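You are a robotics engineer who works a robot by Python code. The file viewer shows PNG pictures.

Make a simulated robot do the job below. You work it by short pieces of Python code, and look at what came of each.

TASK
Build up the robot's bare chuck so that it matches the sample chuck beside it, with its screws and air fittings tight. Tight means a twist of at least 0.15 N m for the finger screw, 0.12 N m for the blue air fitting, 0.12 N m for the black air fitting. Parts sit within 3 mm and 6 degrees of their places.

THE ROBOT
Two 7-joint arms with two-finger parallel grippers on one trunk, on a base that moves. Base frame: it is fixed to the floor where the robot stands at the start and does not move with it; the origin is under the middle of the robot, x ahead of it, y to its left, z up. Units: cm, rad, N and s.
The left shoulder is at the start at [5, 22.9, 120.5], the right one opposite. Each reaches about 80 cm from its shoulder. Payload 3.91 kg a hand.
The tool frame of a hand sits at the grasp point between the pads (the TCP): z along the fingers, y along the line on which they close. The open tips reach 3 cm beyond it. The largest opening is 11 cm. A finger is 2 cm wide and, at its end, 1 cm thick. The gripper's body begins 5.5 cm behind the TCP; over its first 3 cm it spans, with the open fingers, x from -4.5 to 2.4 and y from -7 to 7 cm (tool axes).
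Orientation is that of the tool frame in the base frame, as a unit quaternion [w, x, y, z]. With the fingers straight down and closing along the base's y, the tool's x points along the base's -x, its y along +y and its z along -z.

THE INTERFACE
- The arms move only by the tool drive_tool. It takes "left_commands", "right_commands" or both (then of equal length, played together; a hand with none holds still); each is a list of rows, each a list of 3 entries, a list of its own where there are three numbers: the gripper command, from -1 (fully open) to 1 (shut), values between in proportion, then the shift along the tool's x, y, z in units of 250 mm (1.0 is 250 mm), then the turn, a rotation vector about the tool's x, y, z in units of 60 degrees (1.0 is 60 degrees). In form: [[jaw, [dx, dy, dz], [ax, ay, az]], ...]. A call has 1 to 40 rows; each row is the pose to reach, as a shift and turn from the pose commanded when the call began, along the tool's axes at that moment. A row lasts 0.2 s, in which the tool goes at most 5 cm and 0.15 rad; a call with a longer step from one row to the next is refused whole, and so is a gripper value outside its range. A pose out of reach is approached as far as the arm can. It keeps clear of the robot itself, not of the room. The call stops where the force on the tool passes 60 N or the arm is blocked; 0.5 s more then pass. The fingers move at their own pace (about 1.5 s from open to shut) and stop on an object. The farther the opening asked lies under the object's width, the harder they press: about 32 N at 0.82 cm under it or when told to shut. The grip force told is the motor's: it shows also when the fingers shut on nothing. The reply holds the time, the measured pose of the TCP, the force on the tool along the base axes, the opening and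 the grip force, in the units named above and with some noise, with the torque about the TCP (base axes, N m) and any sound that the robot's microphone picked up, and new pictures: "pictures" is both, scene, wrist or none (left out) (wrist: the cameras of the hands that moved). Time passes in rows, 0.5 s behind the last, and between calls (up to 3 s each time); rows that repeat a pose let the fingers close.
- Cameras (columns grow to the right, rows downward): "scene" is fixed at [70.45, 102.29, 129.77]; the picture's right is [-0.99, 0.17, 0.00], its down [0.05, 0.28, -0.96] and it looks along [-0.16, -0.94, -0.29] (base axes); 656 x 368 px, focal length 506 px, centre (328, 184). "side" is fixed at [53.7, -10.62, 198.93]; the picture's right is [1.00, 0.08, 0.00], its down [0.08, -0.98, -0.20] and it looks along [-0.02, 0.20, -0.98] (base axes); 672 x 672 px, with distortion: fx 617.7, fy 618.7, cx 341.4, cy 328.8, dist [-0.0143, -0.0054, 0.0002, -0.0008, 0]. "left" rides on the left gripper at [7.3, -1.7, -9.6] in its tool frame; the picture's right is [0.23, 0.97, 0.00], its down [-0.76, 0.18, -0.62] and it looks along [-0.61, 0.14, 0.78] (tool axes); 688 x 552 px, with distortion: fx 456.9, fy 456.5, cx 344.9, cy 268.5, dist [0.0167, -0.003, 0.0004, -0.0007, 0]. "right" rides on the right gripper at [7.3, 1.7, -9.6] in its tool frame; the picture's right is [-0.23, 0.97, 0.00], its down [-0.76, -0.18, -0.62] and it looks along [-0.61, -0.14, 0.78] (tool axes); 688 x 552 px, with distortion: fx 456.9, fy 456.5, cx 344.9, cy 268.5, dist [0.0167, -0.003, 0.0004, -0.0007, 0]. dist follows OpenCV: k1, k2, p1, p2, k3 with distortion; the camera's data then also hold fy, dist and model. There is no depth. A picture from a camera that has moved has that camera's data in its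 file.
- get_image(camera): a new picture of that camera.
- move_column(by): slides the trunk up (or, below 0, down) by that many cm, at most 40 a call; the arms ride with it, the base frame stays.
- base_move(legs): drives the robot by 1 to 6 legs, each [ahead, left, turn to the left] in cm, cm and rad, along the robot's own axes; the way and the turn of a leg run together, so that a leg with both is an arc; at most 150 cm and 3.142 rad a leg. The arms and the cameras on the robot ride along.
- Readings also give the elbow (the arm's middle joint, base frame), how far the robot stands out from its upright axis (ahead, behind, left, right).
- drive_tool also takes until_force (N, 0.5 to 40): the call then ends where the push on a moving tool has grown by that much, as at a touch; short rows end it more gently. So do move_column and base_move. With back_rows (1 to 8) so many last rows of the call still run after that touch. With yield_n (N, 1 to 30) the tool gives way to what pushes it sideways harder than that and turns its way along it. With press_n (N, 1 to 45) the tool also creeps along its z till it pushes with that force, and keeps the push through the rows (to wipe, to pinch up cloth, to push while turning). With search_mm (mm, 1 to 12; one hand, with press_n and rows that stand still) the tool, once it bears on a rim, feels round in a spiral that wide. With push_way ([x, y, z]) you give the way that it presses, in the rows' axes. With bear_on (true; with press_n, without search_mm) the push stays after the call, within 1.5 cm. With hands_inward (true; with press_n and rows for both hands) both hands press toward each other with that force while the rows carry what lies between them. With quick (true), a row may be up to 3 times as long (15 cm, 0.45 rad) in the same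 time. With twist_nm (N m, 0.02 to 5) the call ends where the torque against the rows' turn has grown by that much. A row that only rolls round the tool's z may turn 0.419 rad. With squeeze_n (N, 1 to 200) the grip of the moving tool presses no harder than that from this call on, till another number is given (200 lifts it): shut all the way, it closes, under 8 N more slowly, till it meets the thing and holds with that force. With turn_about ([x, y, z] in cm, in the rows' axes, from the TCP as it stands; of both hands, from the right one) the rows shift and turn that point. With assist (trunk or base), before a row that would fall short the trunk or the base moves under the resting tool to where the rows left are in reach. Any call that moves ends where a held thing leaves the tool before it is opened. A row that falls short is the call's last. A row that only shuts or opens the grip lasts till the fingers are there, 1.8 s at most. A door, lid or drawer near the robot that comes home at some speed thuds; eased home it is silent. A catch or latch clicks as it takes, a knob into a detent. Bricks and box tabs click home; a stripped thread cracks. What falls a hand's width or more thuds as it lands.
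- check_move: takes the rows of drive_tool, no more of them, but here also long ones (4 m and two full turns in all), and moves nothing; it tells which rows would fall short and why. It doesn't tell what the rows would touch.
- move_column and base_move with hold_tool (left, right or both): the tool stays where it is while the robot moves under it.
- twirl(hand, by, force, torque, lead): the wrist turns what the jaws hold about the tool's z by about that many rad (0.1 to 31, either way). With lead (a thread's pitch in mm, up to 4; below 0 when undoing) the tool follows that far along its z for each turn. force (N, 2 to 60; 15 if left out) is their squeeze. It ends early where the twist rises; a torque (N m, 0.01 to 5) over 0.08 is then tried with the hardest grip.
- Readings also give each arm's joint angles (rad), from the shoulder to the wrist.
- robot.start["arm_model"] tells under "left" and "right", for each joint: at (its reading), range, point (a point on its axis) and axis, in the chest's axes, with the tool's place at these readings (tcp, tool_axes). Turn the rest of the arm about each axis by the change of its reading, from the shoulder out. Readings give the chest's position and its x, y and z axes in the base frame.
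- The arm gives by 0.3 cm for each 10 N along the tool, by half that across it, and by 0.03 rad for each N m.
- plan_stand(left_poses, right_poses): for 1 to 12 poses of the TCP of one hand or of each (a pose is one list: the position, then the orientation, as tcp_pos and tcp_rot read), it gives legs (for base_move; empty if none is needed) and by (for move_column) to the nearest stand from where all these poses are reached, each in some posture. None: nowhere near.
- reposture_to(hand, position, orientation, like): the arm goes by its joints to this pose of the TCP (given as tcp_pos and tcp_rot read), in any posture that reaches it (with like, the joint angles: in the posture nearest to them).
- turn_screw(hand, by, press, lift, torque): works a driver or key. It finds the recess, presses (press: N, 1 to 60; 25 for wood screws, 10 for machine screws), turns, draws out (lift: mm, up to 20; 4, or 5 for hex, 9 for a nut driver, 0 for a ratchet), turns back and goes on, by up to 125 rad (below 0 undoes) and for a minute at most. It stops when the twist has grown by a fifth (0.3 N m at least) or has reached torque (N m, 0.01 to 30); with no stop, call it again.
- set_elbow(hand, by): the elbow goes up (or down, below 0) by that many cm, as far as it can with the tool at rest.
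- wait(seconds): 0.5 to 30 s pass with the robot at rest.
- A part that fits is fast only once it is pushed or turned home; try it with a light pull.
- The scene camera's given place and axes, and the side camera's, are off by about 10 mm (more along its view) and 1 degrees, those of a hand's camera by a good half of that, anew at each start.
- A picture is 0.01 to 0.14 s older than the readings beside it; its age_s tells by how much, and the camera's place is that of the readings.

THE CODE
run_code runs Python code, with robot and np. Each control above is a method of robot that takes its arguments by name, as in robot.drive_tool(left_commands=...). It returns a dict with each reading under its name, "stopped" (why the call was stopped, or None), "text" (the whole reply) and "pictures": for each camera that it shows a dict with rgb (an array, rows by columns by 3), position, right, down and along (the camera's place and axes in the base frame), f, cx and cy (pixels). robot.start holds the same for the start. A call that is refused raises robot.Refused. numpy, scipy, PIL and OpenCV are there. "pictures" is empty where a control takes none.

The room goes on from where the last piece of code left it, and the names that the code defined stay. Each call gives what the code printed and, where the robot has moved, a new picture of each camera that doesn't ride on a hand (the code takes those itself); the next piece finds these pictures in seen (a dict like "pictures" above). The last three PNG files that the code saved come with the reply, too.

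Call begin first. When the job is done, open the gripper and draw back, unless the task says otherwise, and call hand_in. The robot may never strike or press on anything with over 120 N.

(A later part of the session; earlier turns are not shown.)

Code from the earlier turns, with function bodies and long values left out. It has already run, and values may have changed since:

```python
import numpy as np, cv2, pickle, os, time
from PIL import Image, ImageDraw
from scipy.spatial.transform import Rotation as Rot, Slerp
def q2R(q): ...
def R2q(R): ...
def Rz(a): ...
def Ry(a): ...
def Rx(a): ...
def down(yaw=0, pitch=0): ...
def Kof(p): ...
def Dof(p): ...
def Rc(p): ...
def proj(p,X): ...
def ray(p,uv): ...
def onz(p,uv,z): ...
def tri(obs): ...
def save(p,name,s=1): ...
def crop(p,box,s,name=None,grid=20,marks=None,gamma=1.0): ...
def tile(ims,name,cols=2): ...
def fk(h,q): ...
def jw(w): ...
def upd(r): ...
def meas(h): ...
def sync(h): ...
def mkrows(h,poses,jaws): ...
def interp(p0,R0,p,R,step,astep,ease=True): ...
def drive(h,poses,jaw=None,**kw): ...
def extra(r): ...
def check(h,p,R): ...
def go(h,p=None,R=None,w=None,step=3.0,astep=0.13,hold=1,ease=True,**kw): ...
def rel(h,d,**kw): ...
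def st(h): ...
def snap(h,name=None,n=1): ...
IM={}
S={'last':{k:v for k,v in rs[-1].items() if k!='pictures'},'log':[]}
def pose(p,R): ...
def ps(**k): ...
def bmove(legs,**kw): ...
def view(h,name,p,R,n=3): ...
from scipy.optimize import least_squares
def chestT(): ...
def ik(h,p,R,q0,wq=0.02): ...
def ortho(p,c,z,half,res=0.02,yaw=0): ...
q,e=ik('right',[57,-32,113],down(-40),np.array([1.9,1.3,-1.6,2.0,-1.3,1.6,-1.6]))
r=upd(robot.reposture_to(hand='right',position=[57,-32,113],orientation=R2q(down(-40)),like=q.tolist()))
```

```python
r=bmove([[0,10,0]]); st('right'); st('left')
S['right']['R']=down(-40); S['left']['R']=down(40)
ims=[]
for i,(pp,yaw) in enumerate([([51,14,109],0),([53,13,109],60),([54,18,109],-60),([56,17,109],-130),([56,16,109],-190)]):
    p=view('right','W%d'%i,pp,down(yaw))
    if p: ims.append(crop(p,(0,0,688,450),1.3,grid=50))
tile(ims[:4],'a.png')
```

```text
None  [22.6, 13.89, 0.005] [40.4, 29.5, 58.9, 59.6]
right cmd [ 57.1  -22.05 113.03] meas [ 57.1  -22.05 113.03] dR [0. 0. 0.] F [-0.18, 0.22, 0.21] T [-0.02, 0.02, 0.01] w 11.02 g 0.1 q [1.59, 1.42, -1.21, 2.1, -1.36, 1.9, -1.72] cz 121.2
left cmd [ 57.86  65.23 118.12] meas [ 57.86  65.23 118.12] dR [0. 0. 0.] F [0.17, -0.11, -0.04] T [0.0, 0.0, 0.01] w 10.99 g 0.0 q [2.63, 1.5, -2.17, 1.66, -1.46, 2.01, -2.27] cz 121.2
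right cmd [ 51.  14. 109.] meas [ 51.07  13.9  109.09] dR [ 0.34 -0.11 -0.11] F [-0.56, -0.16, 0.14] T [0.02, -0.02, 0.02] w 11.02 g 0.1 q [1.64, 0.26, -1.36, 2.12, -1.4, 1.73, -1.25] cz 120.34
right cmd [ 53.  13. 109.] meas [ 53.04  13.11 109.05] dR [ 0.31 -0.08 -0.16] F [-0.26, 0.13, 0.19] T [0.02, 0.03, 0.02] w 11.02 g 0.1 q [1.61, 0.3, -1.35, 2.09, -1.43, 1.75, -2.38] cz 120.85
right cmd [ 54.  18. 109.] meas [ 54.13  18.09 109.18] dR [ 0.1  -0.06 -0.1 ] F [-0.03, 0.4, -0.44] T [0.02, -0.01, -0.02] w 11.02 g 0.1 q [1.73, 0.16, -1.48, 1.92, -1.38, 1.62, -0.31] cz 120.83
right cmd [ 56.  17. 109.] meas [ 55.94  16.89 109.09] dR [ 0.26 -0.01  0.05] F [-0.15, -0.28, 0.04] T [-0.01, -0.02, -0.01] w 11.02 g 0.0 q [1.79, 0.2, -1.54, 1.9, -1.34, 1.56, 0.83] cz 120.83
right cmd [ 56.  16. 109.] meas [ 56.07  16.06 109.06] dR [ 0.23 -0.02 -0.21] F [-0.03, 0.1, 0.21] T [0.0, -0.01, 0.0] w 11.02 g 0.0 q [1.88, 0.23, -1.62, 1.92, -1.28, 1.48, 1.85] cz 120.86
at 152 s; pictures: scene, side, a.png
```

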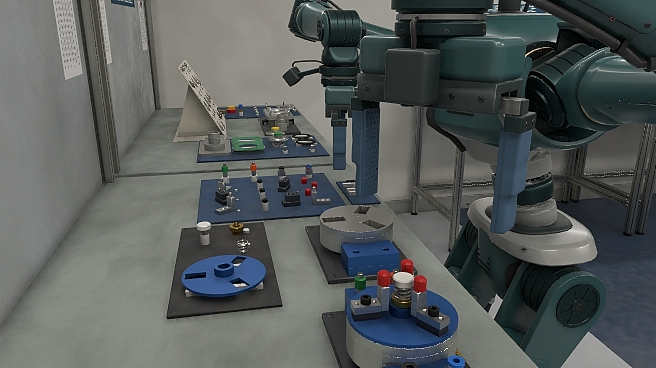

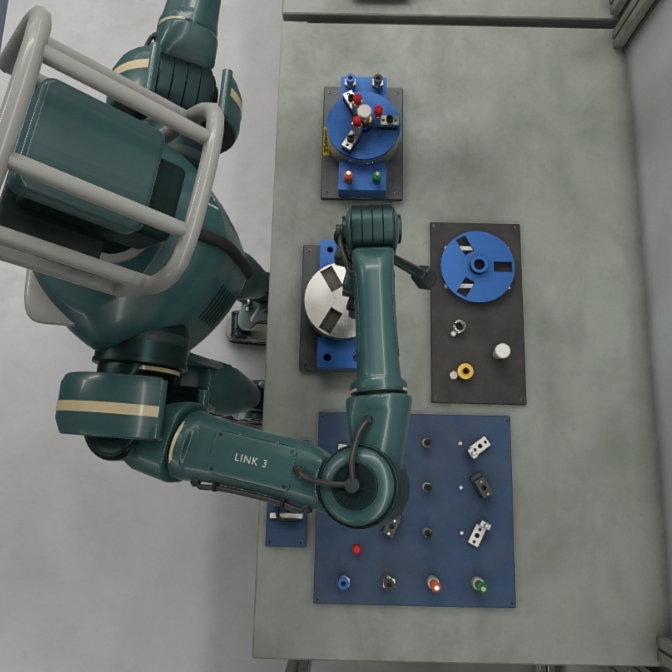

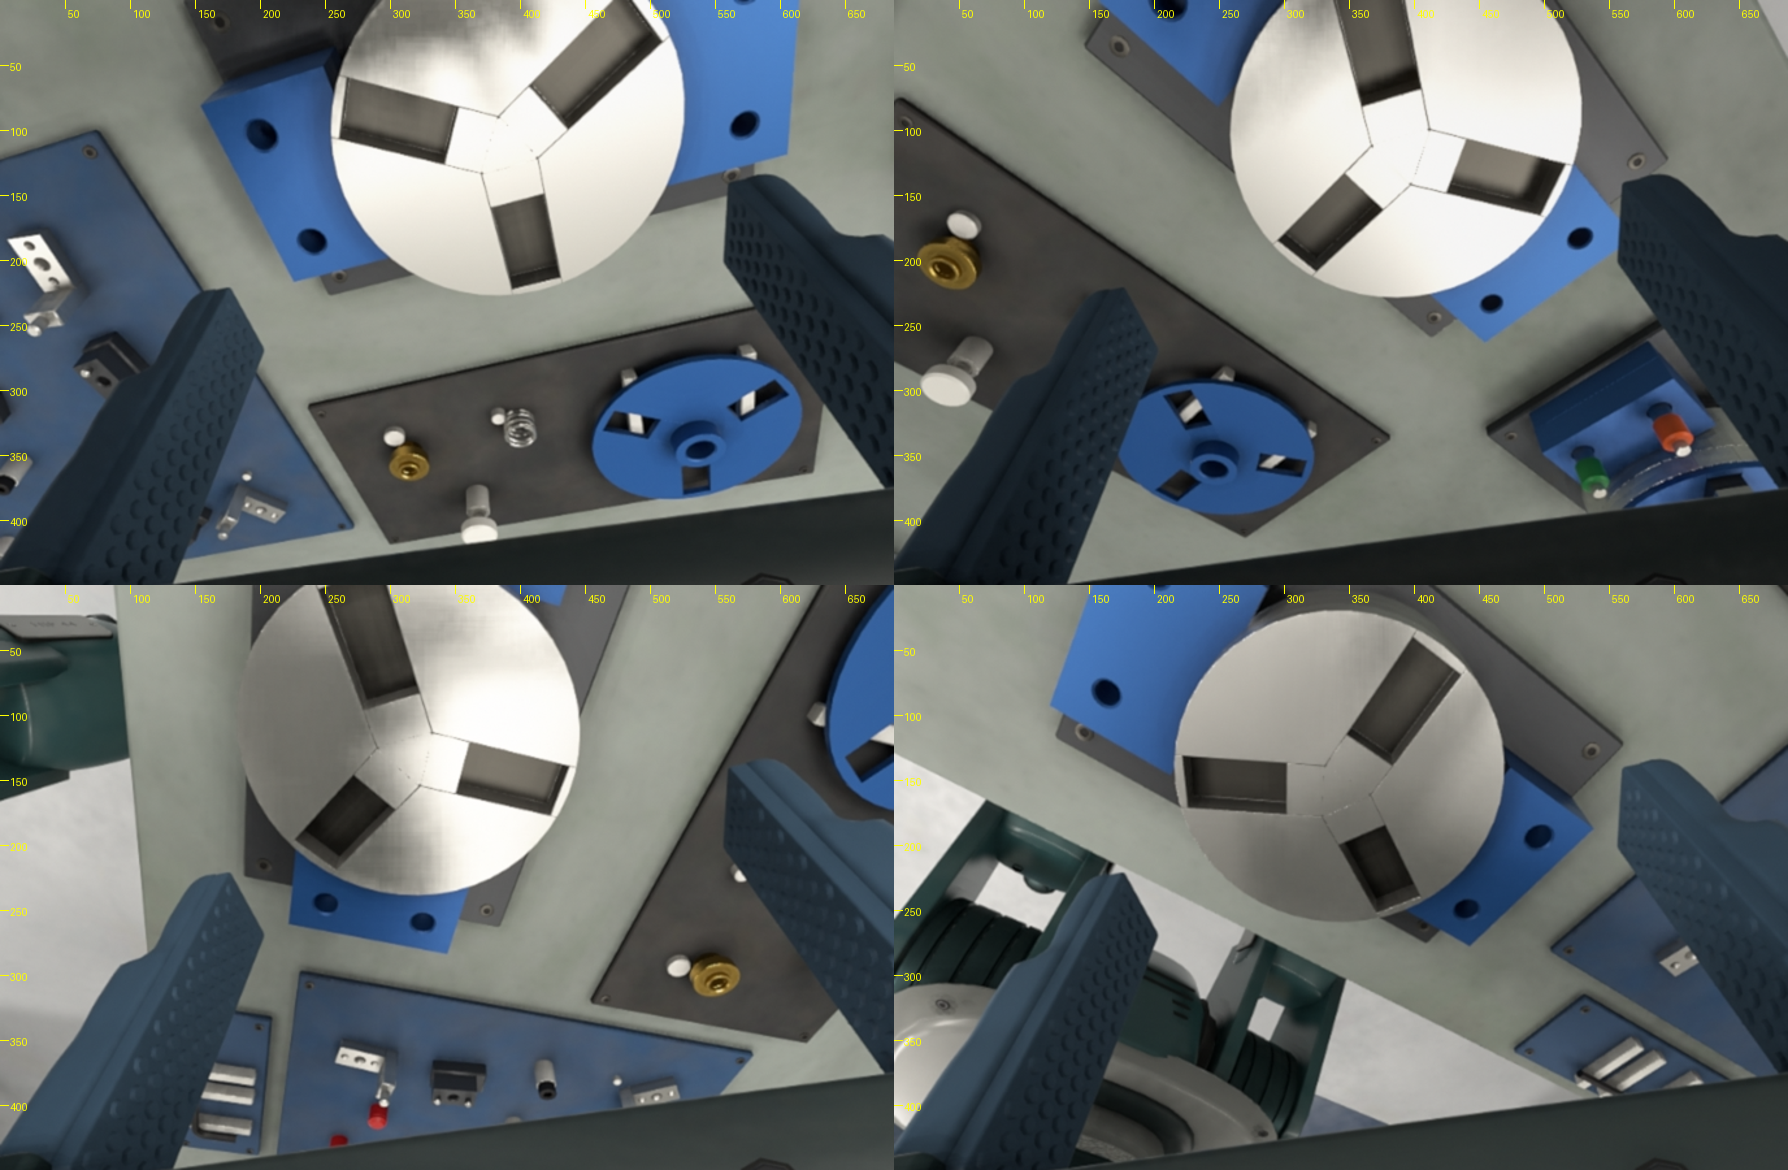

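```python
CAMX={'left':(np.array([7.3,-1.7,-9.6]),np.array([[0.23,0.97,0],[-0.76,0.18,-0.62],[-0.61,0.14,0.78]]).T),
      'right':(np.array([7.3,1.7,-9.6]),np.array([[-0.23,0.97,0],[-0.76,-0.18,-0.62],[-0.61,-0.14,0.78]]).T)}
for h in('left','right'):
    ns=[n for n,p in IM.items() if p['cam']==h and n not in('V2','V3','V4')]
    offs=np.array([IM[n]['meas'][1].T@(IM[n]['position']-IM[n]['meas'][0]) for n in ns])
    offc=np.array([IM[n]['cmd'][1].T@(IM[n]['position']-IM[n]['cmd'][0]) for n in ns])
    Rm=Rot.from_matrix([IM[n]['meas'][1].T@Rc(IM[n]) for n in ns]); 
    print(h,offs.mean(0),offs.std(0),offc.mean(0),offc.std(0), np.degrees((Rm*Rm.mean().inv()).as_rotvec()).std(0))
    CAMX[h]=(offs.mean(0),Rm.mean().as_matrix())
    for n in ns:
        p=IM[n]; ct=p['position']-p['meas'][1]@CAMX[h][0]
        f=fk(h,p['q'])[0]+p['chest']
        print(n,(p['meas'][0]-p['cmd'][0]).round(2),(ct-p['cmd'][0]).round(2),(f-p['cmd'][0]).round(2))
```

```text
left [ 7.296 -1.644 -9.593] [0.142 0.109 0.075] [ 7.27  -1.671 -9.599] [0.163 0.18  0.074] [0.083 0.073 0.074]
L0 [ 0.08  0.1  -0.04] [-0.07  0.09  0.02] [ 0.03 -0.01  0.04]
S0 [-0.09 -0.1   0.1 ] [-0.14 -0.   -0.05] [ 0.01 -0.01 -0.06]
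S1 [0.   0.16 0.04] [-0.    0.09  0.01] [ 0.04  0.01 -0.  ]
S2 [ 0.01 -0.05  0.04] [ 0.03  0.26 -0.01] [-0.02  0.14  0.07]
S3 [ 0.   -0.06 -0.08] [-0.03  0.11 -0.11] [ 0.01 -0.1  -0.06]
S4 [-0.07  0.07 -0.02] [-0.13  0.3   0.03] [-0.11  0.06  0.04]
S5 [ 0.01 -0.08 -0.07] [-0.08  0.09  0.05] [-0.03 -0.06  0.01]
S6 [-0.17  0.03 -0.09] [-0.07  0.05  0.01] [-0.11  0.01 -0.14]
S7 [-0.11  0.11  0.34] [-0.1   0.17  0.09] [-0.09  0.05  0.02]
L1 [0. 0. 0.] [-0.2   0.18  0.  ] [-0.18  0.17  0.15]
U0 [-0.08  0.14  0.11] [0.03 0.16 0.12] [-0.11  0.02  0.04]
U1 [ 0.04  0.11 -0.05] [ 0.06  0.15 -0.09] [-0.04  0.19 -0.13]
U2 [0.13 0.18 0.01] [0.02 0.33 0.08] [-0.11  0.19 -0.03]
U3 [-0.05  0.23 -0.1 ] [-0.06  0.47 -0.02] [-0.11  0.19 -0.08]
U4 [0.06 0.23 0.  ] [-0.13  0.24  0.04] [-0.13  0.11  0.1 ]
U5 [-0.17  0.14  0.02] [-0.08  0.24  0.08] [0.02 0.25 0.01]
U6 [ 0.01  0.09 -0.08] [ 0.    0.24 -0.07] [-0.15  0.14 -0.01]
U7 [ 0.12  0.17 -0.07] [ 0.06  0.26 -0.09] [ 0.02  0.33 -0.1 ]
right [ 7.229  1.701 -9.616] [0.141 0.097 0.08 ] [ 7.187  1.663 -9.662] [0.178 0.144 0.089] [0.097 0.059 0.069]
R0 [-0.09 -0.09  0.03] [ 0.11  0.03 -0.08] [ 0.08 -0.05 -0.03]
R1 [0. 0. 0.] [ 0.14 -0.1  -0.05] [-0.01 -0.09  0.14]
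T0 [ 0.24 -0.1   0.05] [ 0.24 -0.14  0.02] [ 0.19  0.03 -0.13]
T1 [ 0.08 -0.21  0.03] [ 0.19 -0.09  0.07] [ 0.08 -0.16  0.12]
T2 [ 0.08 -0.1   0.08] [ 0.25 -0.11  0.09] [ 0.1  -0.09  0.07]
T3 [ 0.1  -0.04  0.24] [ 0.15 -0.22  0.18] [ 0.1  -0.16  0.14]
T4 [ 0.15 -0.17 -0.04] [ 0.25 -0.11 -0.05] [ 0.11 -0.21 -0.11]
T5 [ 0.06 -0.03 -0.09] [ 0.12 -0.17 -0.09] [-0.03 -0.19 -0.07]
T6 [ 0.04 -0.03  0.01] [ 0.18 -0.04  0.03] [ 0.13 -0.13  0.07]
T7 [ 0.19 -0.03 -0.04] [ 0.28 -0.09  0.05] [ 0.09 -0.11 -0.05]
W0 [ 0.07 -0.1   0.09] [ 0.05 -0.11  0.01] [ 0.   -0.06 -0.13]
W1 [0.04 0.11 0.05] [ 0.08 -0.06  0.27] [-0.   -0.02  0.18]
W2 [0.13 0.09 0.18] [ 0.12 -0.07  0.08] [-0.03  0.03  0.02]
W3 [-0.06 -0.11  0.09] [0.22 0.01 0.09] [-0.06  0.01 -0.02]
W4 [0.07 0.06 0.06] [0.29 0.02 0.1 ] [-0.03 -0.03  0.11]
at 152 s; pictures: none, as the robot has not moved
```

```python
lib3=r'''
def toolprior(p):
    h=p['cam']; R=Rot.from_matrix([p['meas'][1],Rc(p)@CAMX[h][1].T]).mean().as_matrix() if 'Rg' not in p else p['Rg']
    ct=p['position']-R@CAMX[h][0]
    return (p['meas'][0]+ct)/2,R
def camfrom(p,tp,tR,X=None):
    X=X or HE[p['cam']]; q=dict(p); R=tR@X[1]
    q['position']=tp+tR@X[0]; q['right'],q['down'],q['along']=R[:,0],R[:,1],R[:,2]; q['tool']=(np.array(tp),tR)
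    return q
def BA(obs,pts0,sp=0.06,sr=0.08,su=0.35,fixHE=False,loss='soft_l1'):
    # obs: list (view,name,uv)
    vs=sorted({o[0] for o in obs}); ns=sorted({o[1] for o in obs}); hs=['left','right']
    pri={v:toolprior(IM[v]) for v in vs}
    by={v:[(ns.index(o[1]),o[2]) for o in obs if o[0]==v] for v in vs}
    def un(x):
        he={h:(HE[h][0]+x[6*i:6*i+3],Rot.from_rotvec(x[6*i+3:6*i+6]*.05).as_matrix()@HE[h][1]) for i,h in enumerate(hs)}
        cams={v:camfrom(IM[v],pri[v][0]+x[12+6*i:15+6*i],Rot.from_rotvec(x[15+6*i:18+6*i]*.05).as_matrix()@pri[v][1],he[IM[v]['cam']]) for i,v in enumerate(vs)}
        return he,cams,x[12+6*len(vs):].reshape(-1,3)
    def f(x):
        he,cams,P=un(x); r=[]
        for v in vs:
            r.append(((proj(cams[v],P[[i for i,_ in by[v]]])-np.array([u for _,u in by[v]]))/su).ravel())
        d=x[12:12+6*len(vs)].reshape(-1,6)
        r.append((d/np.r_[[sp]*3,[np.radians(sr)/.05]*3]).ravel()); r.append(x[:12]/(1e-4 if fixHE else 2.))
        r.append((P-P0_).ravel()/3.)
        return np.concatenate(r)
    P0_=np.array([pts0[n] for n in ns],float)
    x0=np.r_[np.zeros(12+6*len(vs)),P0_.ravel()]
    s=least_squares(f,x0,loss=loss,f_scale=2.0,max_nfev=25)
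    he,cams,P=un(s.x)
    res=[(v,ns[i],proj(cams[v],P[i])[0]-u) for v in vs for i,u in by[v]]
    cov=np.linalg.inv(s.jac.T@s.jac)
    return he,cams,dict(zip(ns,P)),res,s.x[12:12+6*len(vs)].reshape(-1,6),np.sqrt(np.diag(cov))[:12]
'''
open('lib3.py','w').write(lib3); exec(lib3)
HE={h:CAMX[h] for h in CAMX}
man={'W0':dict(Hs1=(262,135),Hs2=(312,241),Hf2=(744,124),Tnl=(90,152),Cnr=(321,414),Tfl=(342,526),Pfr=(338,276),Pfl=(732,176),Pnr=(220,22)),
'W1':dict(Hf1=(686,238),Hf2=(597,303),Pfr=(226,46),Pnl=(743,161),Pfl=(539,317),Cnr=(11,123),Cnl=(484,436),Sfr=(617,436)),
'W2':dict(Hs1=(325,318),Hs2=(422,336),Pnr=(263,280),Pfr=(486,325),Tnl=(309,401),Cnr=(603,412),Cfr=(804,452),Tfl=(741,476),Kfl=(261,441)),
'W3':dict(Hf1=(212,107),Hs2=(644,251),Hs1=(572,324),Pnl=(190,147),Pfr=(697,165),Tnl=(674,366),Kfl=(691,424),Knl=(633,465)),
'U4':dict(Hf2=(275,97),Hf1=(273,203),Hs2=(684,176),Hs1=(641,267),Pfr=(712,74),Pnl=(272,240),Tnl=(773,269),Kfl=(817,321),Knl=(776,380),Snr=(44,150)),
'U5':dict(Hs1=(328,314),Hs2=(418,328),Pnr=(272,283),Pfr=(479,315),Tnl=(319,393),Cnr=(597,394),Kfl=(276,435),Knl=(201,427)),
'U6':dict(Hf2=(383,304),Hf1=(473,319),Pfl=(321,273),Pnl=(529,306),Sfr=(269,403),Snr=(447,427)),
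'U7':dict(Hs2=(185,122),Hf1=(670,88),Hf2=(622,205),Pfr=(198,176),Pfl=(594,246),Sfr=(762,321),Cnl=(622,385)),
'U0':dict(Cnl=(678,95),Cfl=(563,371)),'U2':dict(Cnl=(542,416),Cfl=(316,442),Pfl=(714,333),Hf2=(821,351),Sfr=(650,470),Snr=(848,449)),
'U3':dict(Cnl=(267,231),Pfl=(437,354),Pfr=(821,249),Sfr=(234,367),Hs2=(834,351),Hs1=(828,419),Hf2=(472,438)),
'T6':dict(Tnl=(248,159),Kfl=(361,189),Knl=(394,272),Kfr=(676,102),Knr=(680,200),Pnr=(127,260),Hs1=(33,232)),
'T5':dict(Kfl=(101,25),Knl=(55,114),Kfr=(382,250),Knr=(325,306),Tnr=(527,307)),
'T4':dict(Knr=(82,131),Kfr=(194,157),Tnr=(250,310),Tfr=(725,403)),
'T7':dict(Tnl=(564,215),Kfl=(658,141),Knl=(753,165),Cnr=(189,192),Pfr=(361,317),Pnr=(563,357),Hs2=(420,375),Hs1=(504,391)),
'S0':{}, }
obs=[(v,n,np.array(u)/1.3-0.115) for v,d in man.items() for n,u in d.items()]
pts0={}
for n in {o[1] for o in obs}:
    oo=[(IM[o[0]],o[2]) for o in obs if o[1]==n]
    pts0[n]=tri(oo)[0] if len(oo)>1 else onz(oo[0][0],oo[0][1],89.5)[0]
t=time.time()
he,cams,PT,res,d,sd=BA(obs,pts0,su=0.8)
print(time.time()-t)
for h in he: print(h,he[h][0],np.degrees(Rot.from_matrix(he[h][1]@CAMX[h][1].T).as_rotvec()))
print(sd)
print('rms',np.sqrt(np.mean([r[2]**2 for r in res])),[(r[0],r[1],r[2].round(1)) for r in res if np.abs(r[2]).max()>1.5])
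for n in PT: print(n,PT[n])
print(d.std(0))
```

```text
4.303819179534912
left [  8.131  -1.796 -10.343] [-0.576 -0.008 -0.676]
right [ 7.287  1.16  -8.708] [ 0.044 -0.259  0.017]
[0.088 0.077 0.606 0.039 0.061 0.038 0.077 0.085 0.603 0.044 0.049 0.037]
rms 0.39584213662852996 [('W2', 'Kfl', array([-1.9,  0.2]))]
Cfl [84.044 33.355 88.434]
Cfr [85.383  0.979 88.956]
Cnl [68.553 32.608 88.315]
Cnr [70.192  0.019 88.539]
Hf1 [49.526 25.14  92.406]
Hf2 [54.726 25.347 92.457]
Hs1 [50.492  5.53  92.43 ]
Hs2 [55.702  5.742 92.379]
Kfl [47.563 -9.686 88.55 ]
Kfr [ 48.336 -26.045  88.591]
Knl [42.154 -9.982 88.517]
Knr [ 43.044 -26.276  88.693]
Pfl [58.709 26.335 89.004]
Pfr [59.752  5.14  88.929]
Pnl [45.493 25.664 89.011]
Pnr [46.568  4.527 88.97 ]
Sfr [61.129 38.326 88.953]
Snr [47.992 37.481 89.079]
Tfl [83.12  -3.09  88.453]
Tfr [ 84.039 -33.119  88.914]
Tnl [50.401 -4.536 88.551]
Tnr [ 52.015 -34.651  88.947]
[0.043 0.023 0.02  0.007 0.008 0.01 ]
at 152 s; pictures: none, as the robot has not moved
```

```python
ims=[]
go('right',[54,14,110],down(-90),hold=0)
for i,(pp,yaw,pit) in enumerate([([53,27,108],-90,-30),([53,15,106],-90,25),([53,4,107],-90,-35),([56,-17,101],-80,-40),([70,-17,101],-80,-40),([62,-12,102],-10,-40),([62,8,101],0,-40),([66,8,101],60,-35)]):
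    p=view('right','X%d'%i,pp,down(yaw,pit))
    if p: ims.append(Image.fromarray(p['rgb'][:400][::-1,::-1]).resize((894,520),Image.LANCZOS))
tile(ims[:4],'a.png'); tile(ims[4:],'b.png')
```

```text
X0 right hand would fall short: row 5 (row 5: joint 2, 6 at its end (1 is at the shoulder); short by 0.8 cm and 0.035 rad; no clear posture reaches the last pose from here; it does with the base 7.1 cm ahead and 7.1 to the left; it does with the tool turned by [0.192, 0.157, -0.087] rad about the base axes; with assist the robot looks for a place from which the rows are in reach)
right cmd [ 53.  15. 106.] meas [ 52.95  15.01 105.94] dR [ 0.08  0.11 -0.14] F [-0.25, 0.02, -0.37] T [0.01, 0.02, -0.02] w 11.02 g 0.0 q [1.53, 0.53, -1.44, 2.25, -1.6, 1.24, 0.17] cz 121.1
right cmd [ 53.   4. 107.] meas [ 52.9    4.08 107.14] dR [-0.05 -0.23 -0.18] F [-0.29, -0.24, 0.22] T [0.0, -0.02, -0.03] w 11.02 g 0.1 q [2.05, 0.18, -1.92, 2.07, -1.15, 1.75, 0.16] cz 121.01
right cmd [ 56. -17. 101.] meas [ 55.67 -16.93 100.99] dR [ 0.27 -0.22  0.02] F [-0.04, -0.1, -0.18] T [0.02, 0.0, -0.04] w 11.02 g 0.1 q [2.1, 0.8, -2.38, 2.37, -1.8, 1.7, -0.26] cz 120.96
right cmd [ 70. -17. 101.] meas [ 69.96 -16.89 100.99] dR [ 0.19 -0.2  -0.17] F [0.25, 0.8, 0.23] T [0.0, 0.01, 0.0] w 11.02 g 0.1 q [1.95, 0.65, -2.26, 1.83, -1.81, 1.63, -0.63] cz 121.09
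right cmd [ 62. -12. 102.] meas [ 62.1  -12.03 102.07] dR [ 0.1  -0.04 -0.34] F [0.31, -0.05, -0.11] T [0.0, 0.01, -0.03] w 11.02 g 0.2 q [1.93, 1.2, -2.17, 2.51, -2.43, 1.31, -1.47] cz 121.04
right cmd [ 62.   8. 101.] meas [ 61.98   8.12 101.02] dR [-0.07  0.01 -0.15] F [-0.35, 0.1, -0.01] T [-0.01, -0.03, 0.0] w 11.02 g 0.1 q [1.76, 0.4, -1.93, 2.31, -2.3, 1.51, -1.12] cz 120.74
right cmd [ 66.   8. 101.] meas [ 66.04   8.12 101.12] dR [ 0.41 -0.22 -0.19] F [-0.25, 0.81, 0.06] T [0.0, 0.0, -0.02] w 11.02 g 0.0 q [1.99, 0.66, -2.21, 2.1, -1.76, 0.52, -2.66] cz 120.79
at 174 s; pictures: scene, side, a.png, b.png
```

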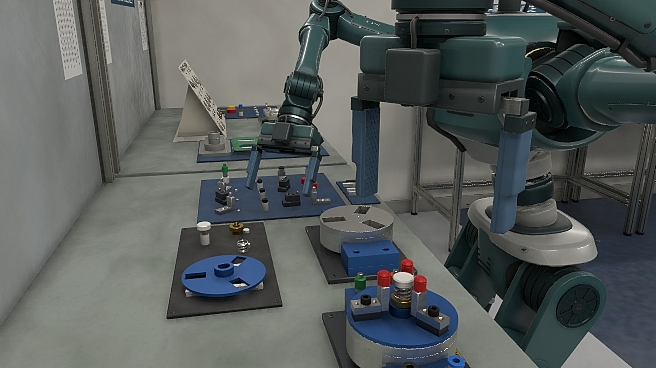

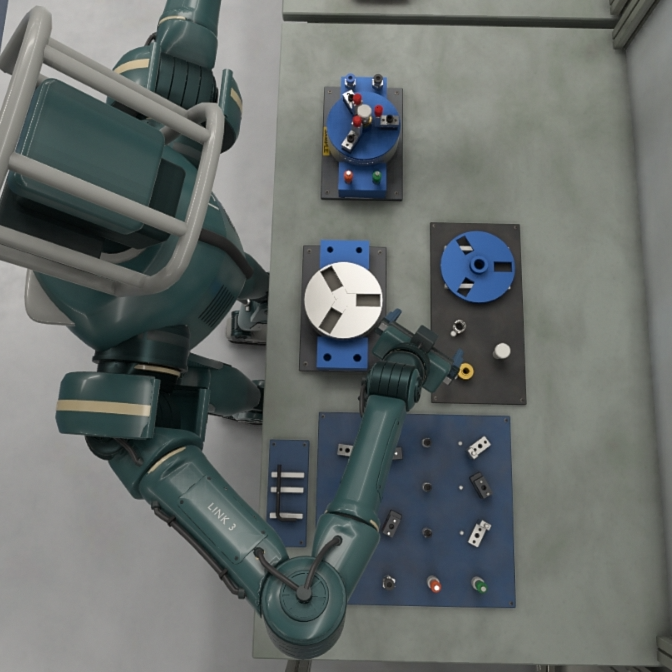

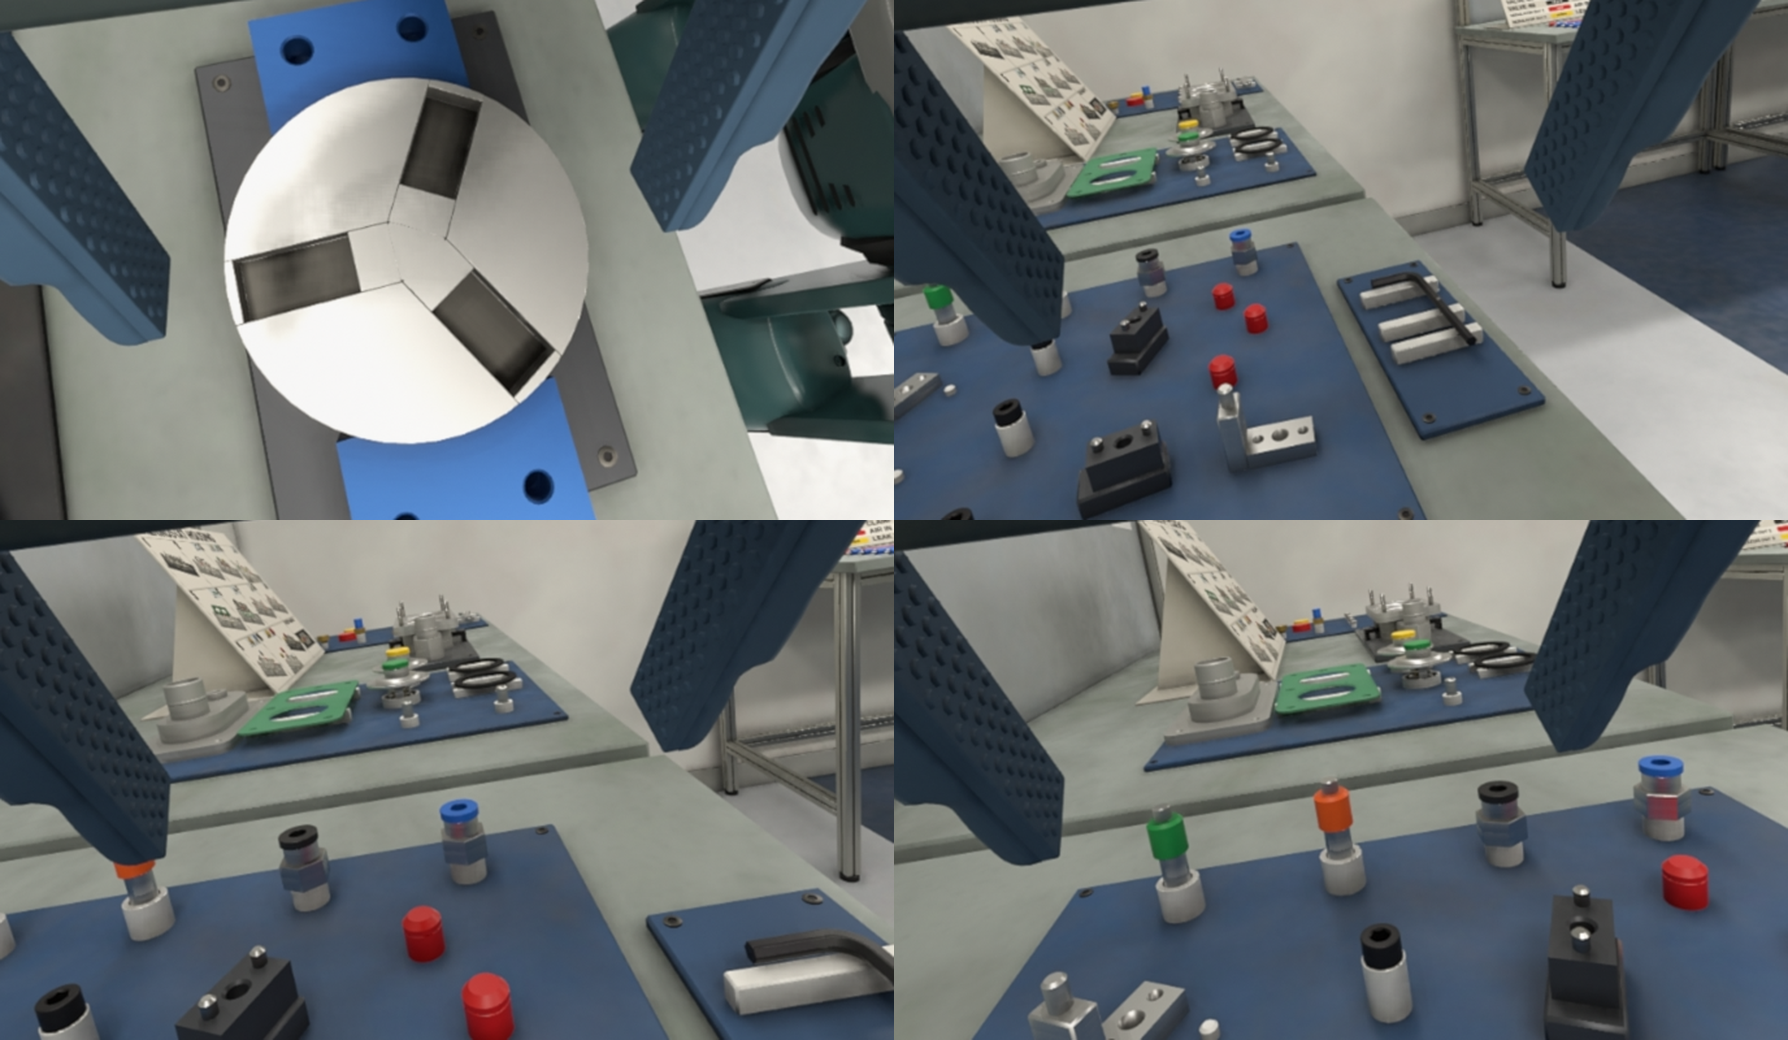

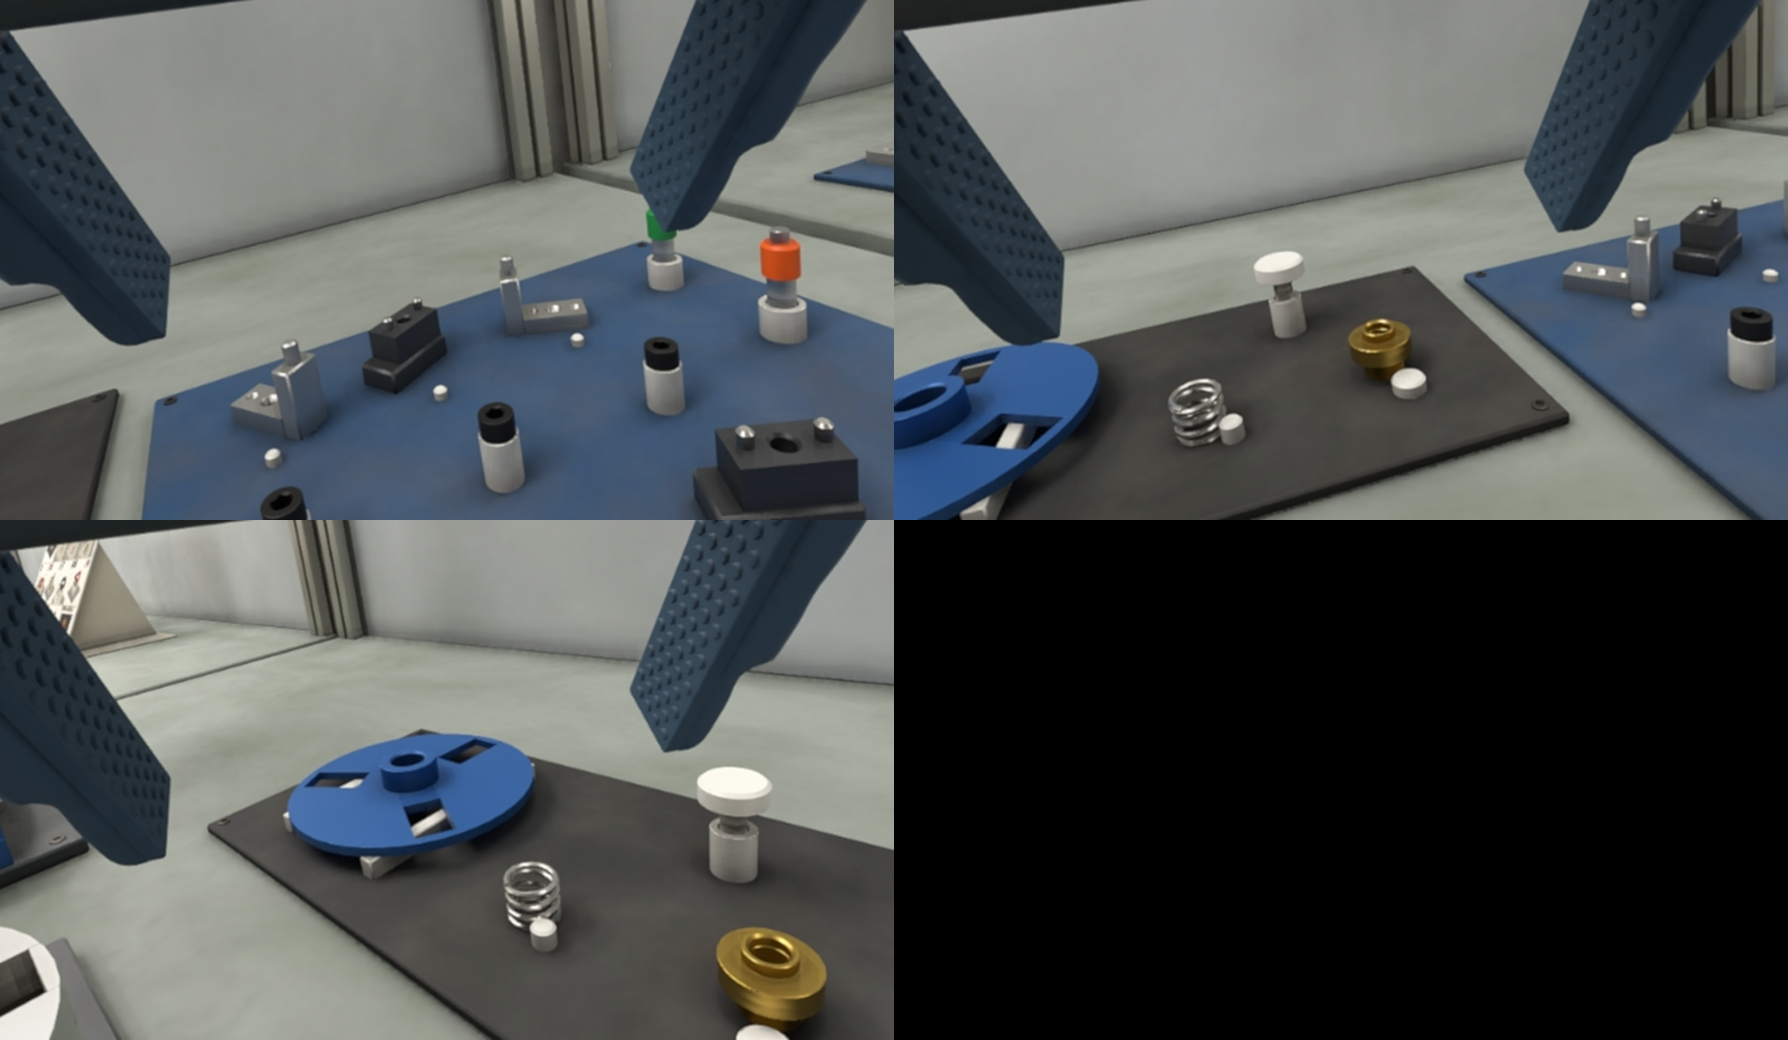

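```python
go('right',[64,4,110],down(0)); st('right')
lib3+=r'''
from scipy import ndimage as ndi, optimize as opt
def inview(p,X,m=8):
    Xc=(np.array(X)-p['position'])@Rc(p)
    if Xc[2]<3 or abs(Xc[0]/Xc[2])>0.9 or abs(Xc[1]/Xc[2])>0.75: return False
    u,v=proj(p,X)[0]
    if not(m<u<p['rgb'].shape[1]-m and m<v<p['rgb'].shape[0]-m): return False
    return not gmask(p)[int(v),int(u)]
_GM={}
def gmask(p):
    h=p['cam']; w=round(p.get('w',11),1); k=(h,w)
    if k in _GM: return _GM[k]
    m=np.zeros(p['rgb'].shape[:2],np.uint8)
    if h in HE:
        q=camfrom(p,np.zeros(3),np.eye(3))
        for s in(-1,1):
            for (za,zb,t0,t1,xw) in[(3.0,1.0,0.8,1.3,1.05),(1.0,-6,1.9,2.2,1.25)]:
                P=[[x,s*(w/2+y),z] for x in(-xw,xw) for z,t in((za,t0),(zb,t1)) for y in(-0.05,t)]
                cv2.fillConvexPoly(m,cv2.convexHull(proj(q,P).astype(np.int32)),1)
        pl={'left':[(0,315),(688,412),(688,552),(0,552)],'right':[(0,462),(688,370),(688,552),(0,552)]}[h]
        cv2.fillPoly(m,[np.array(pl,np.int32)],1)
        m=cv2.dilate(m,np.ones((9,9),np.uint8))
    _GM[k]=m>0; return _GM[k]
def gray(p):
    return p['rgb'].astype(np.float32)@np.array([.3,.5,.2],np.float32)
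def samp(G,uv): return ndi.map_coordinates(G,[uv[...,1],uv[...,0]],order=1,mode='nearest')
def radsym(p,X,r0,r1,search=0.35,G=None):
    G=gray(p) if G is None else G
    res=0.025; H=r1+search+0.15
    a=np.arange(-H,H+1e-9,res); A,B=np.meshgrid(a,a)
    uv=proj(p,np.c_[X[0]+A.ravel(),X[1]+B.ravel(),np.full(A.size,X[2])]).astype(np.float32)
    O=cv2.remap(G,uv[:,0].reshape(A.shape),uv[:,1].reshape(A.shape),cv2.INTER_CUBIC); O=cv2.GaussianBlur(O,(0,0),1.0)
    gy,gx=np.gradient(O); th=np.linspace(0,2*np.pi,48,endpoint=False); rr=np.arange(r0,r1,0.03)
    cs,sn=np.cos(th)[None],np.sin(th)[None]
    mag=np.hypot(gx,gy); nn=np.sqrt(mag+1.0); gx=gx/nn; gy=gy/nn
    def sc(c,full=False):
        uv=np.stack([(c[0]+rr[:,None]*cs+H)/res,(c[1]+rr[:,None]*sn+H)/res],-1)
        X_,Y_=samp(gx,uv),samp(gy,uv); g=X_*cs+Y_*sn
        if full: return (g.mean(1)**2).sum()/((X_**2+Y_**2).mean(1).sum()+1e-9)
        return -(g.mean(1)**2).sum()
    g=np.arange(-search,search+1e-9,0.05)
    c0=min(((x,y) for x in g for y in g),key=sc)
    s=opt.minimize(sc,c0,method='Nelder-Mead',options=dict(xatol=2e-3,fatol=1e-4,initial_simplex=[c0,np.add(c0,[.03,0]),np.add(c0,[0,.03])]))
    Xn=np.array([X[0]+s.x[0],X[1]+s.x[1],X[2]])
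    return Xn,proj(p,Xn)[0],sc(s.x,True)
def cam0(p): return camfrom(p,*toolprior(p))
def frad(n): return (0.42,0.72) if n[0]=='H' else (0.08,0.5)
def detect(c,PT,search=0.35,thr=0.45,maxd=45):
    out=[]; G=gray(c)
    for n,X in PT.items():
        d=X-c['position']
        if not inview(c,X) or np.linalg.norm(d)>maxd or -d[2]/np.linalg.norm(d)<0.4: continue
        Xn,uv,q=radsym(c,X,*frad(n),search=search,G=G)
        if q>thr: out.append((n,uv,q,Xn-X))
    return out
'''
open('lib3.py','w').write(lib3); exec(lib3)
# use the nominal z of the hand-eye as a start
HE={h:(np.r_[he[h][0][:2],CAMX[h][0][2]],he[h][1]) for h in he}
he,cams,PT,res,d,sd=BA(obs,PT,su=0.8,fixHE=True)
for h in he: print(h,he[h][0])
print('rms',np.sqrt(np.mean([r[2]**2 for r in res])))
print({n:PT[n].round(2).tolist() for n in PT})
ims=[]
for v in ['X1','X2','X3','X6','X7','X5']:
    c=cam0(IM[v]); ims.append(crop(c,(0,0,688,400),1.3,grid=50,marks=[proj(c,X)[0] for X in PT.values() if inview(c,X)]))
tile(ims,'a.png')
```

```text
right cmd [ 64.   4. 110.] meas [ 63.83   3.95 110.15] dR [ 0.   -0.11  0.  ] F [-0.25, 0.81, 0.06] T [0.03, -0.01, 0.01] w 11.02 g 0.1 q [2.25, 0.48, -2.12, 1.88, -1.04, 1.23, -1.99] cz 121.01
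left [ 8.131 -1.796 -9.593]
right [ 7.287  1.16  -9.616]
rms 0.5968235917620428
{'Cfl': [83.71, 33.25, 88.35], 'Cfr': [85.62, 0.93, 89.28], 'Cnl': [68.46, 32.41, 88.54], 'Cnr': [70.19, -0.0, 88.88], 'Hf1': [49.54, 25.08, 92.61], 'Hf2': [54.74, 25.28, 92.64], 'Hs1': [50.49, 5.56, 92.83], 'Hs2': [55.69, 5.75, 92.72], 'Kfl': [47.5, -9.7, 88.91], 'Kfr': [48.24, -26.3, 88.94], 'Knl': [42.06, -10.0, 88.88], 'Knr': [42.85, -26.54, 89.02], 'Pfl': [58.7, 26.24, 89.23], 'Pfr': [59.73, 5.13, 89.27], 'Pnl': [45.5, 25.62, 89.21], 'Pnr': [46.54, 4.55, 89.41], 'Sfr': [61.08, 38.15, 89.13], 'Snr': [48.01, 37.39, 89.18], 'Tfl': [83.52, -3.33, 88.54], 'Tfr': [84.42, -33.38, 89.45], 'Tnl': [50.37, -4.53, 88.92], 'Tnr': [51.98, -35.03, 89.34]}
at 177 s; pictures: scene, side, a.png
```

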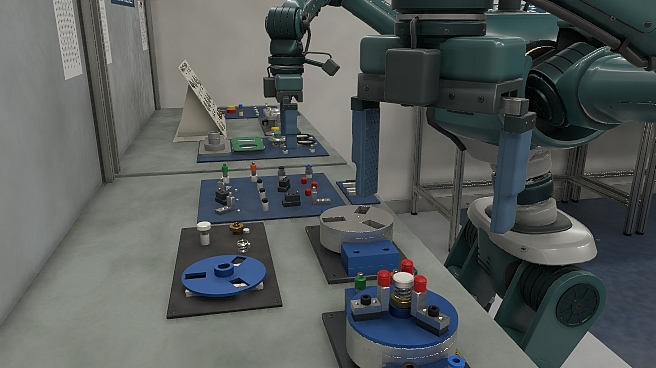

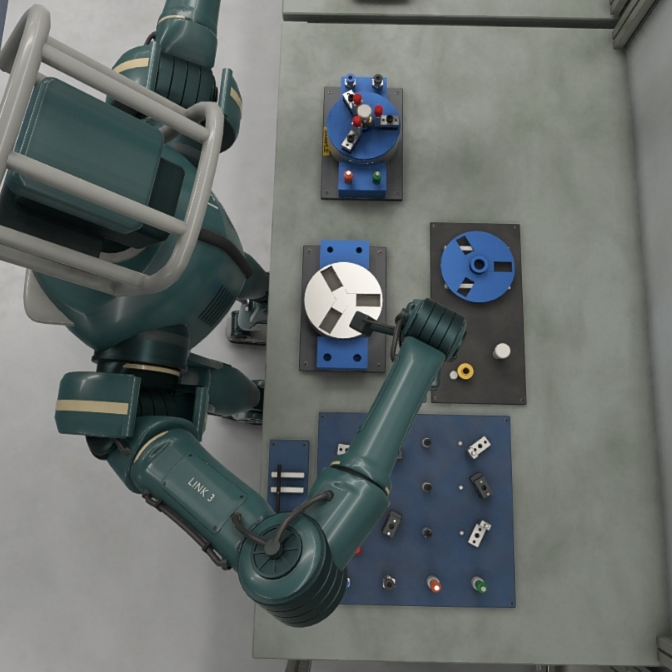

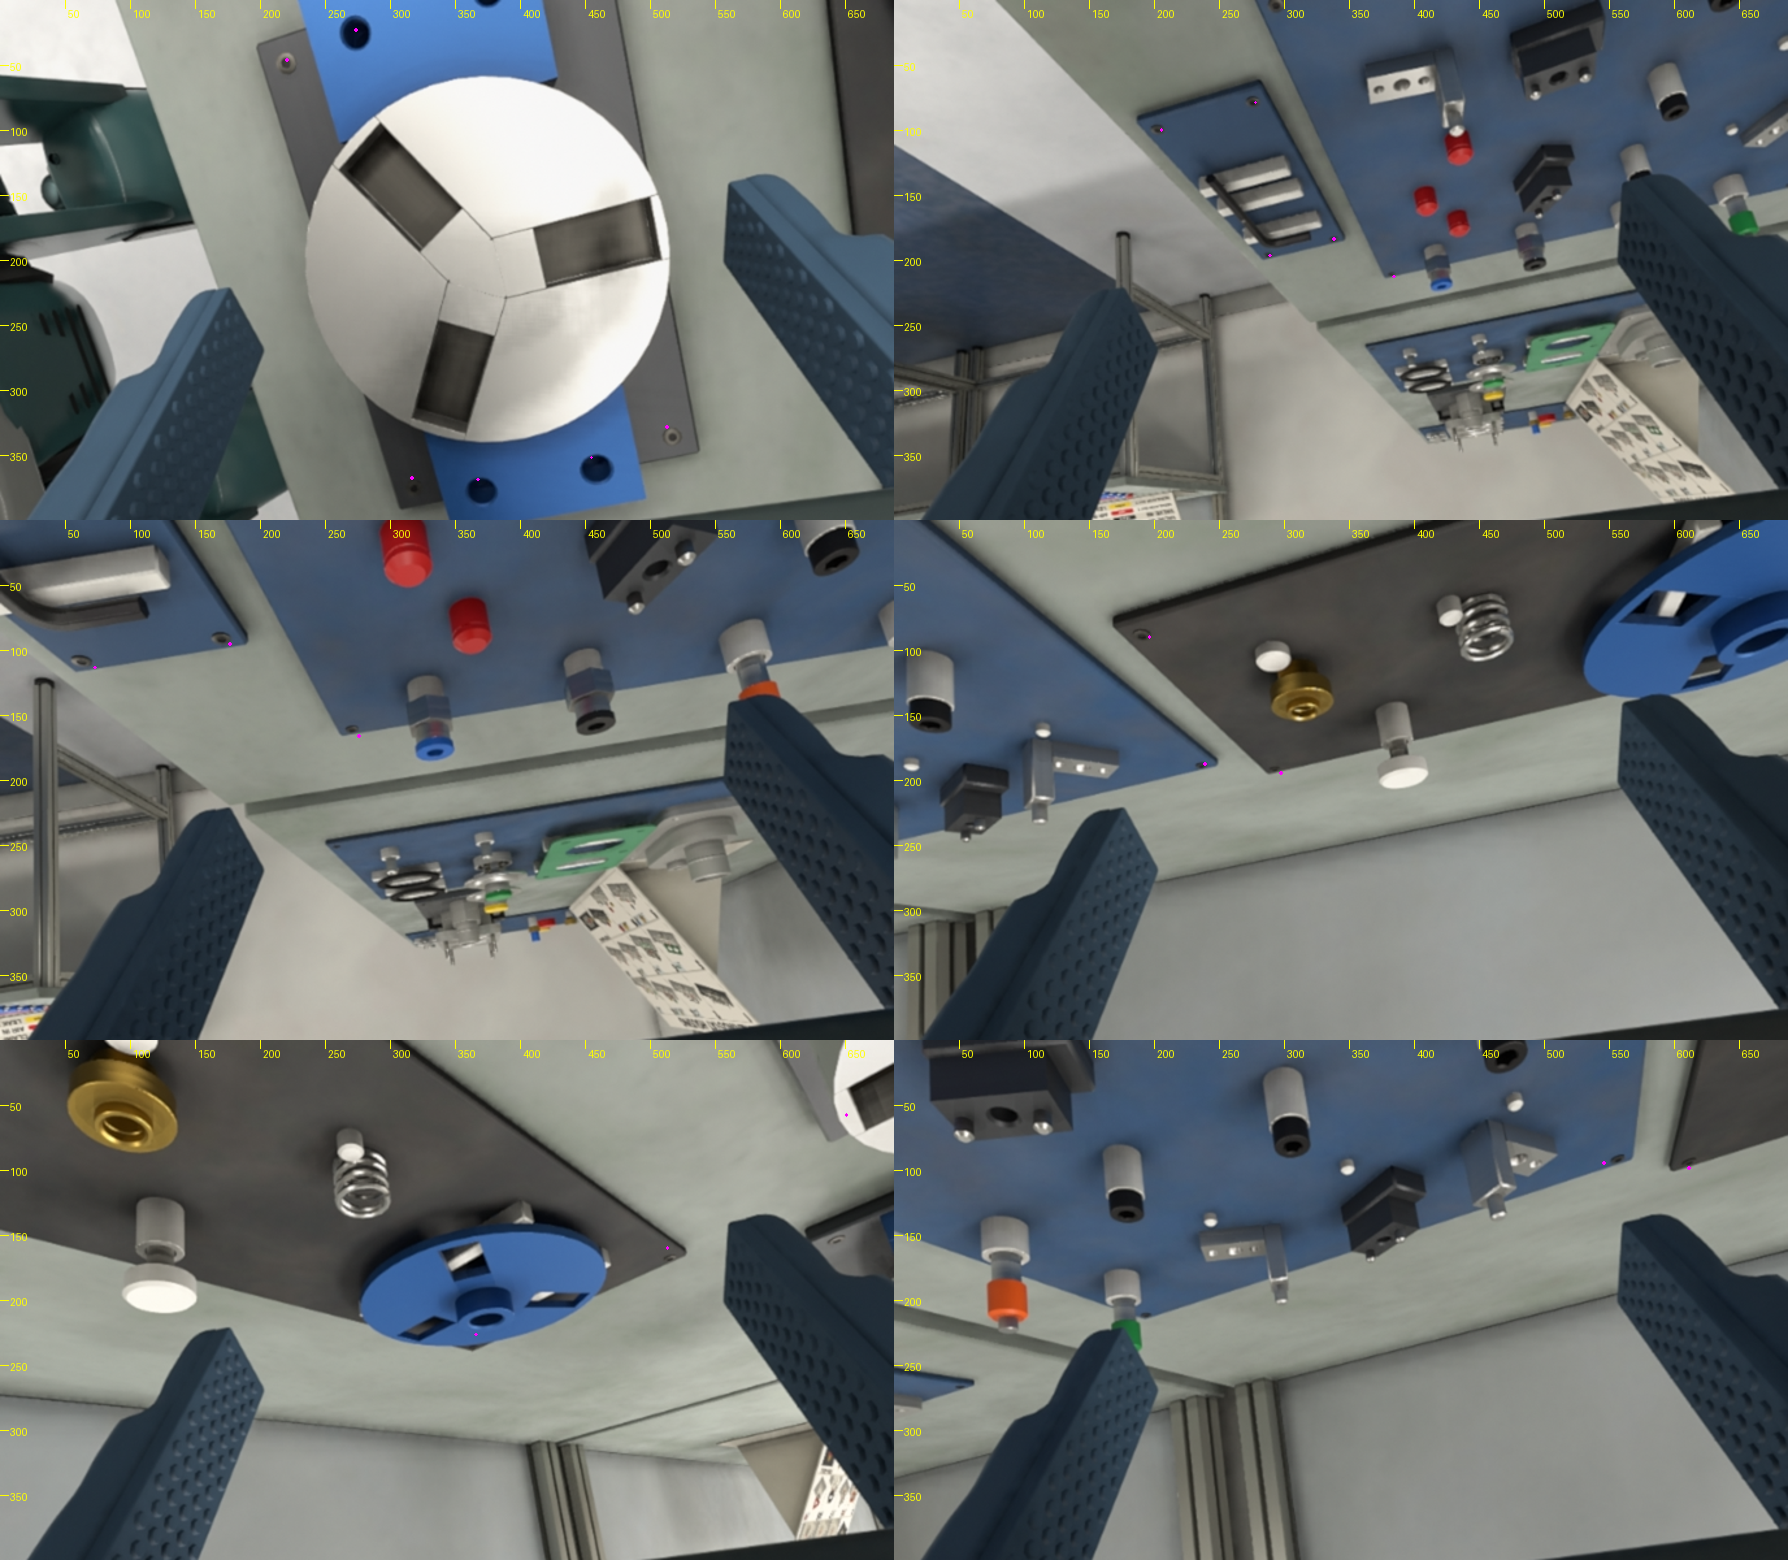

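```python
man.update({'X1':dict(Hf1=(356,33),Pnl=(286,63),Pfr=(672,437),Hs2=(597,468),Hs1=(482,490),Pnr=(414,488)),
'X2':dict(Kfl=(358,101),Knl=(264,129),Tnl=(381,6)),'X3':dict(Knr=(81,142),Kfr=(221,119),Tnr=(351,210)),
'X6':dict(Cnr=(247,115),Tfl=(309,245),Cfr=(381,251)),'X7':dict(Cnl=(670,217),Sfr=(837,200)),'X5':dict(Tfl=(722,119),Cfr=(794,122),Tfr=(252,275))})
obs=[(v,n,np.array(u)/1.3-0.115) for v,d in man.items() for n,u in d.items()]
he,cams,PT,res,d,sd=BA(obs,PT,su=0.8); HE=he; _GM.clear()
for h in he: print(h,he[h][0])
print('rms',np.sqrt(np.mean([r[2]**2 for r in res])))
t=time.time()
def auto(views,PT,cams,search):
    ob=[]
    for v in views:
        c=cams.get(v) or cam0(IM[v])
        ob+=[(v,n,uv) for n,uv,q,dx in detect(c,PT,search=search)]
    return ob
views=[v for v in IM if v not in('S6','S7')]
obs2=auto(views,PT,cams,0.35); print(len(obs2),time.time()-t)
he,cams,PT,res,d,sd=BA(obs2,PT,su=0.3); print(time.time()-t)
print('rms',np.sqrt(np.mean([r[2]**2 for r in res])),[(r[0],r[1],r[2].round(1).tolist()) for r in res if np.abs(r[2]).max()>0.9])
for h in he: print(h,he[h][0],np.degrees(Rot.from_matrix(he[h][1]@CAMX[h][1].T).as_rotvec()))
print(sd); print({n:PT[n].round(2).tolist() for n in PT}); print(d.std(0))
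```

```text
left [  8.14   -1.784 -10.314]
right [ 7.239  1.175 -8.712]
rms 0.41391250401649915
165 5.47114372253418
23.68241572380066
rms 0.21335080125498504 [('U7', 'Sfr', [-0.6, 2.7])]
left [  8.107  -1.795 -10.362] [-0.581 -0.077 -0.673]
right [ 7.125  1.127 -8.791] [ 0.005 -0.006  0.058]
[0.041 0.042 0.072 0.021 0.024 0.018 0.03  0.034 0.067 0.018 0.019 0.016]
{'Cfl': [83.87, 33.37, 88.49], 'Cfr': [85.63, 0.76, 88.7], 'Cnl': [68.61, 32.44, 88.71], 'Cnr': [70.22, 0.03, 88.66], 'Hf1': [49.54, 25.1, 92.51], 'Hf2': [54.74, 25.35, 92.52], 'Hs1': [50.5, 5.51, 92.42], 'Hs2': [55.69, 5.76, 92.42], 'Kfl': [47.53, -9.67, 88.64], 'Kfr': [48.33, -26.06, 88.66], 'Knl': [42.12, -9.94, 88.63], 'Knr': [42.91, -26.33, 88.64], 'Pfl': [58.69, 26.35, 89.07], 'Pfr': [59.73, 5.15, 89.02], 'Pnl': [45.51, 25.71, 89.08], 'Pnr': [46.56, 4.53, 89.08], 'Sfr': [61.08, 38.3, 89.06], 'Snr': [47.92, 37.62, 89.09], 'Tfl': [82.89, -2.96, 88.6], 'Tfr': [84.2, -33.3, 88.81], 'Tnl': [50.39, -4.53, 88.65], 'Tnr': [51.86, -34.91, 88.68]}
[0.047 0.043 0.024 0.01  0.01  0.014]
at 177 s; pictures: none, as the robot has not moved
```

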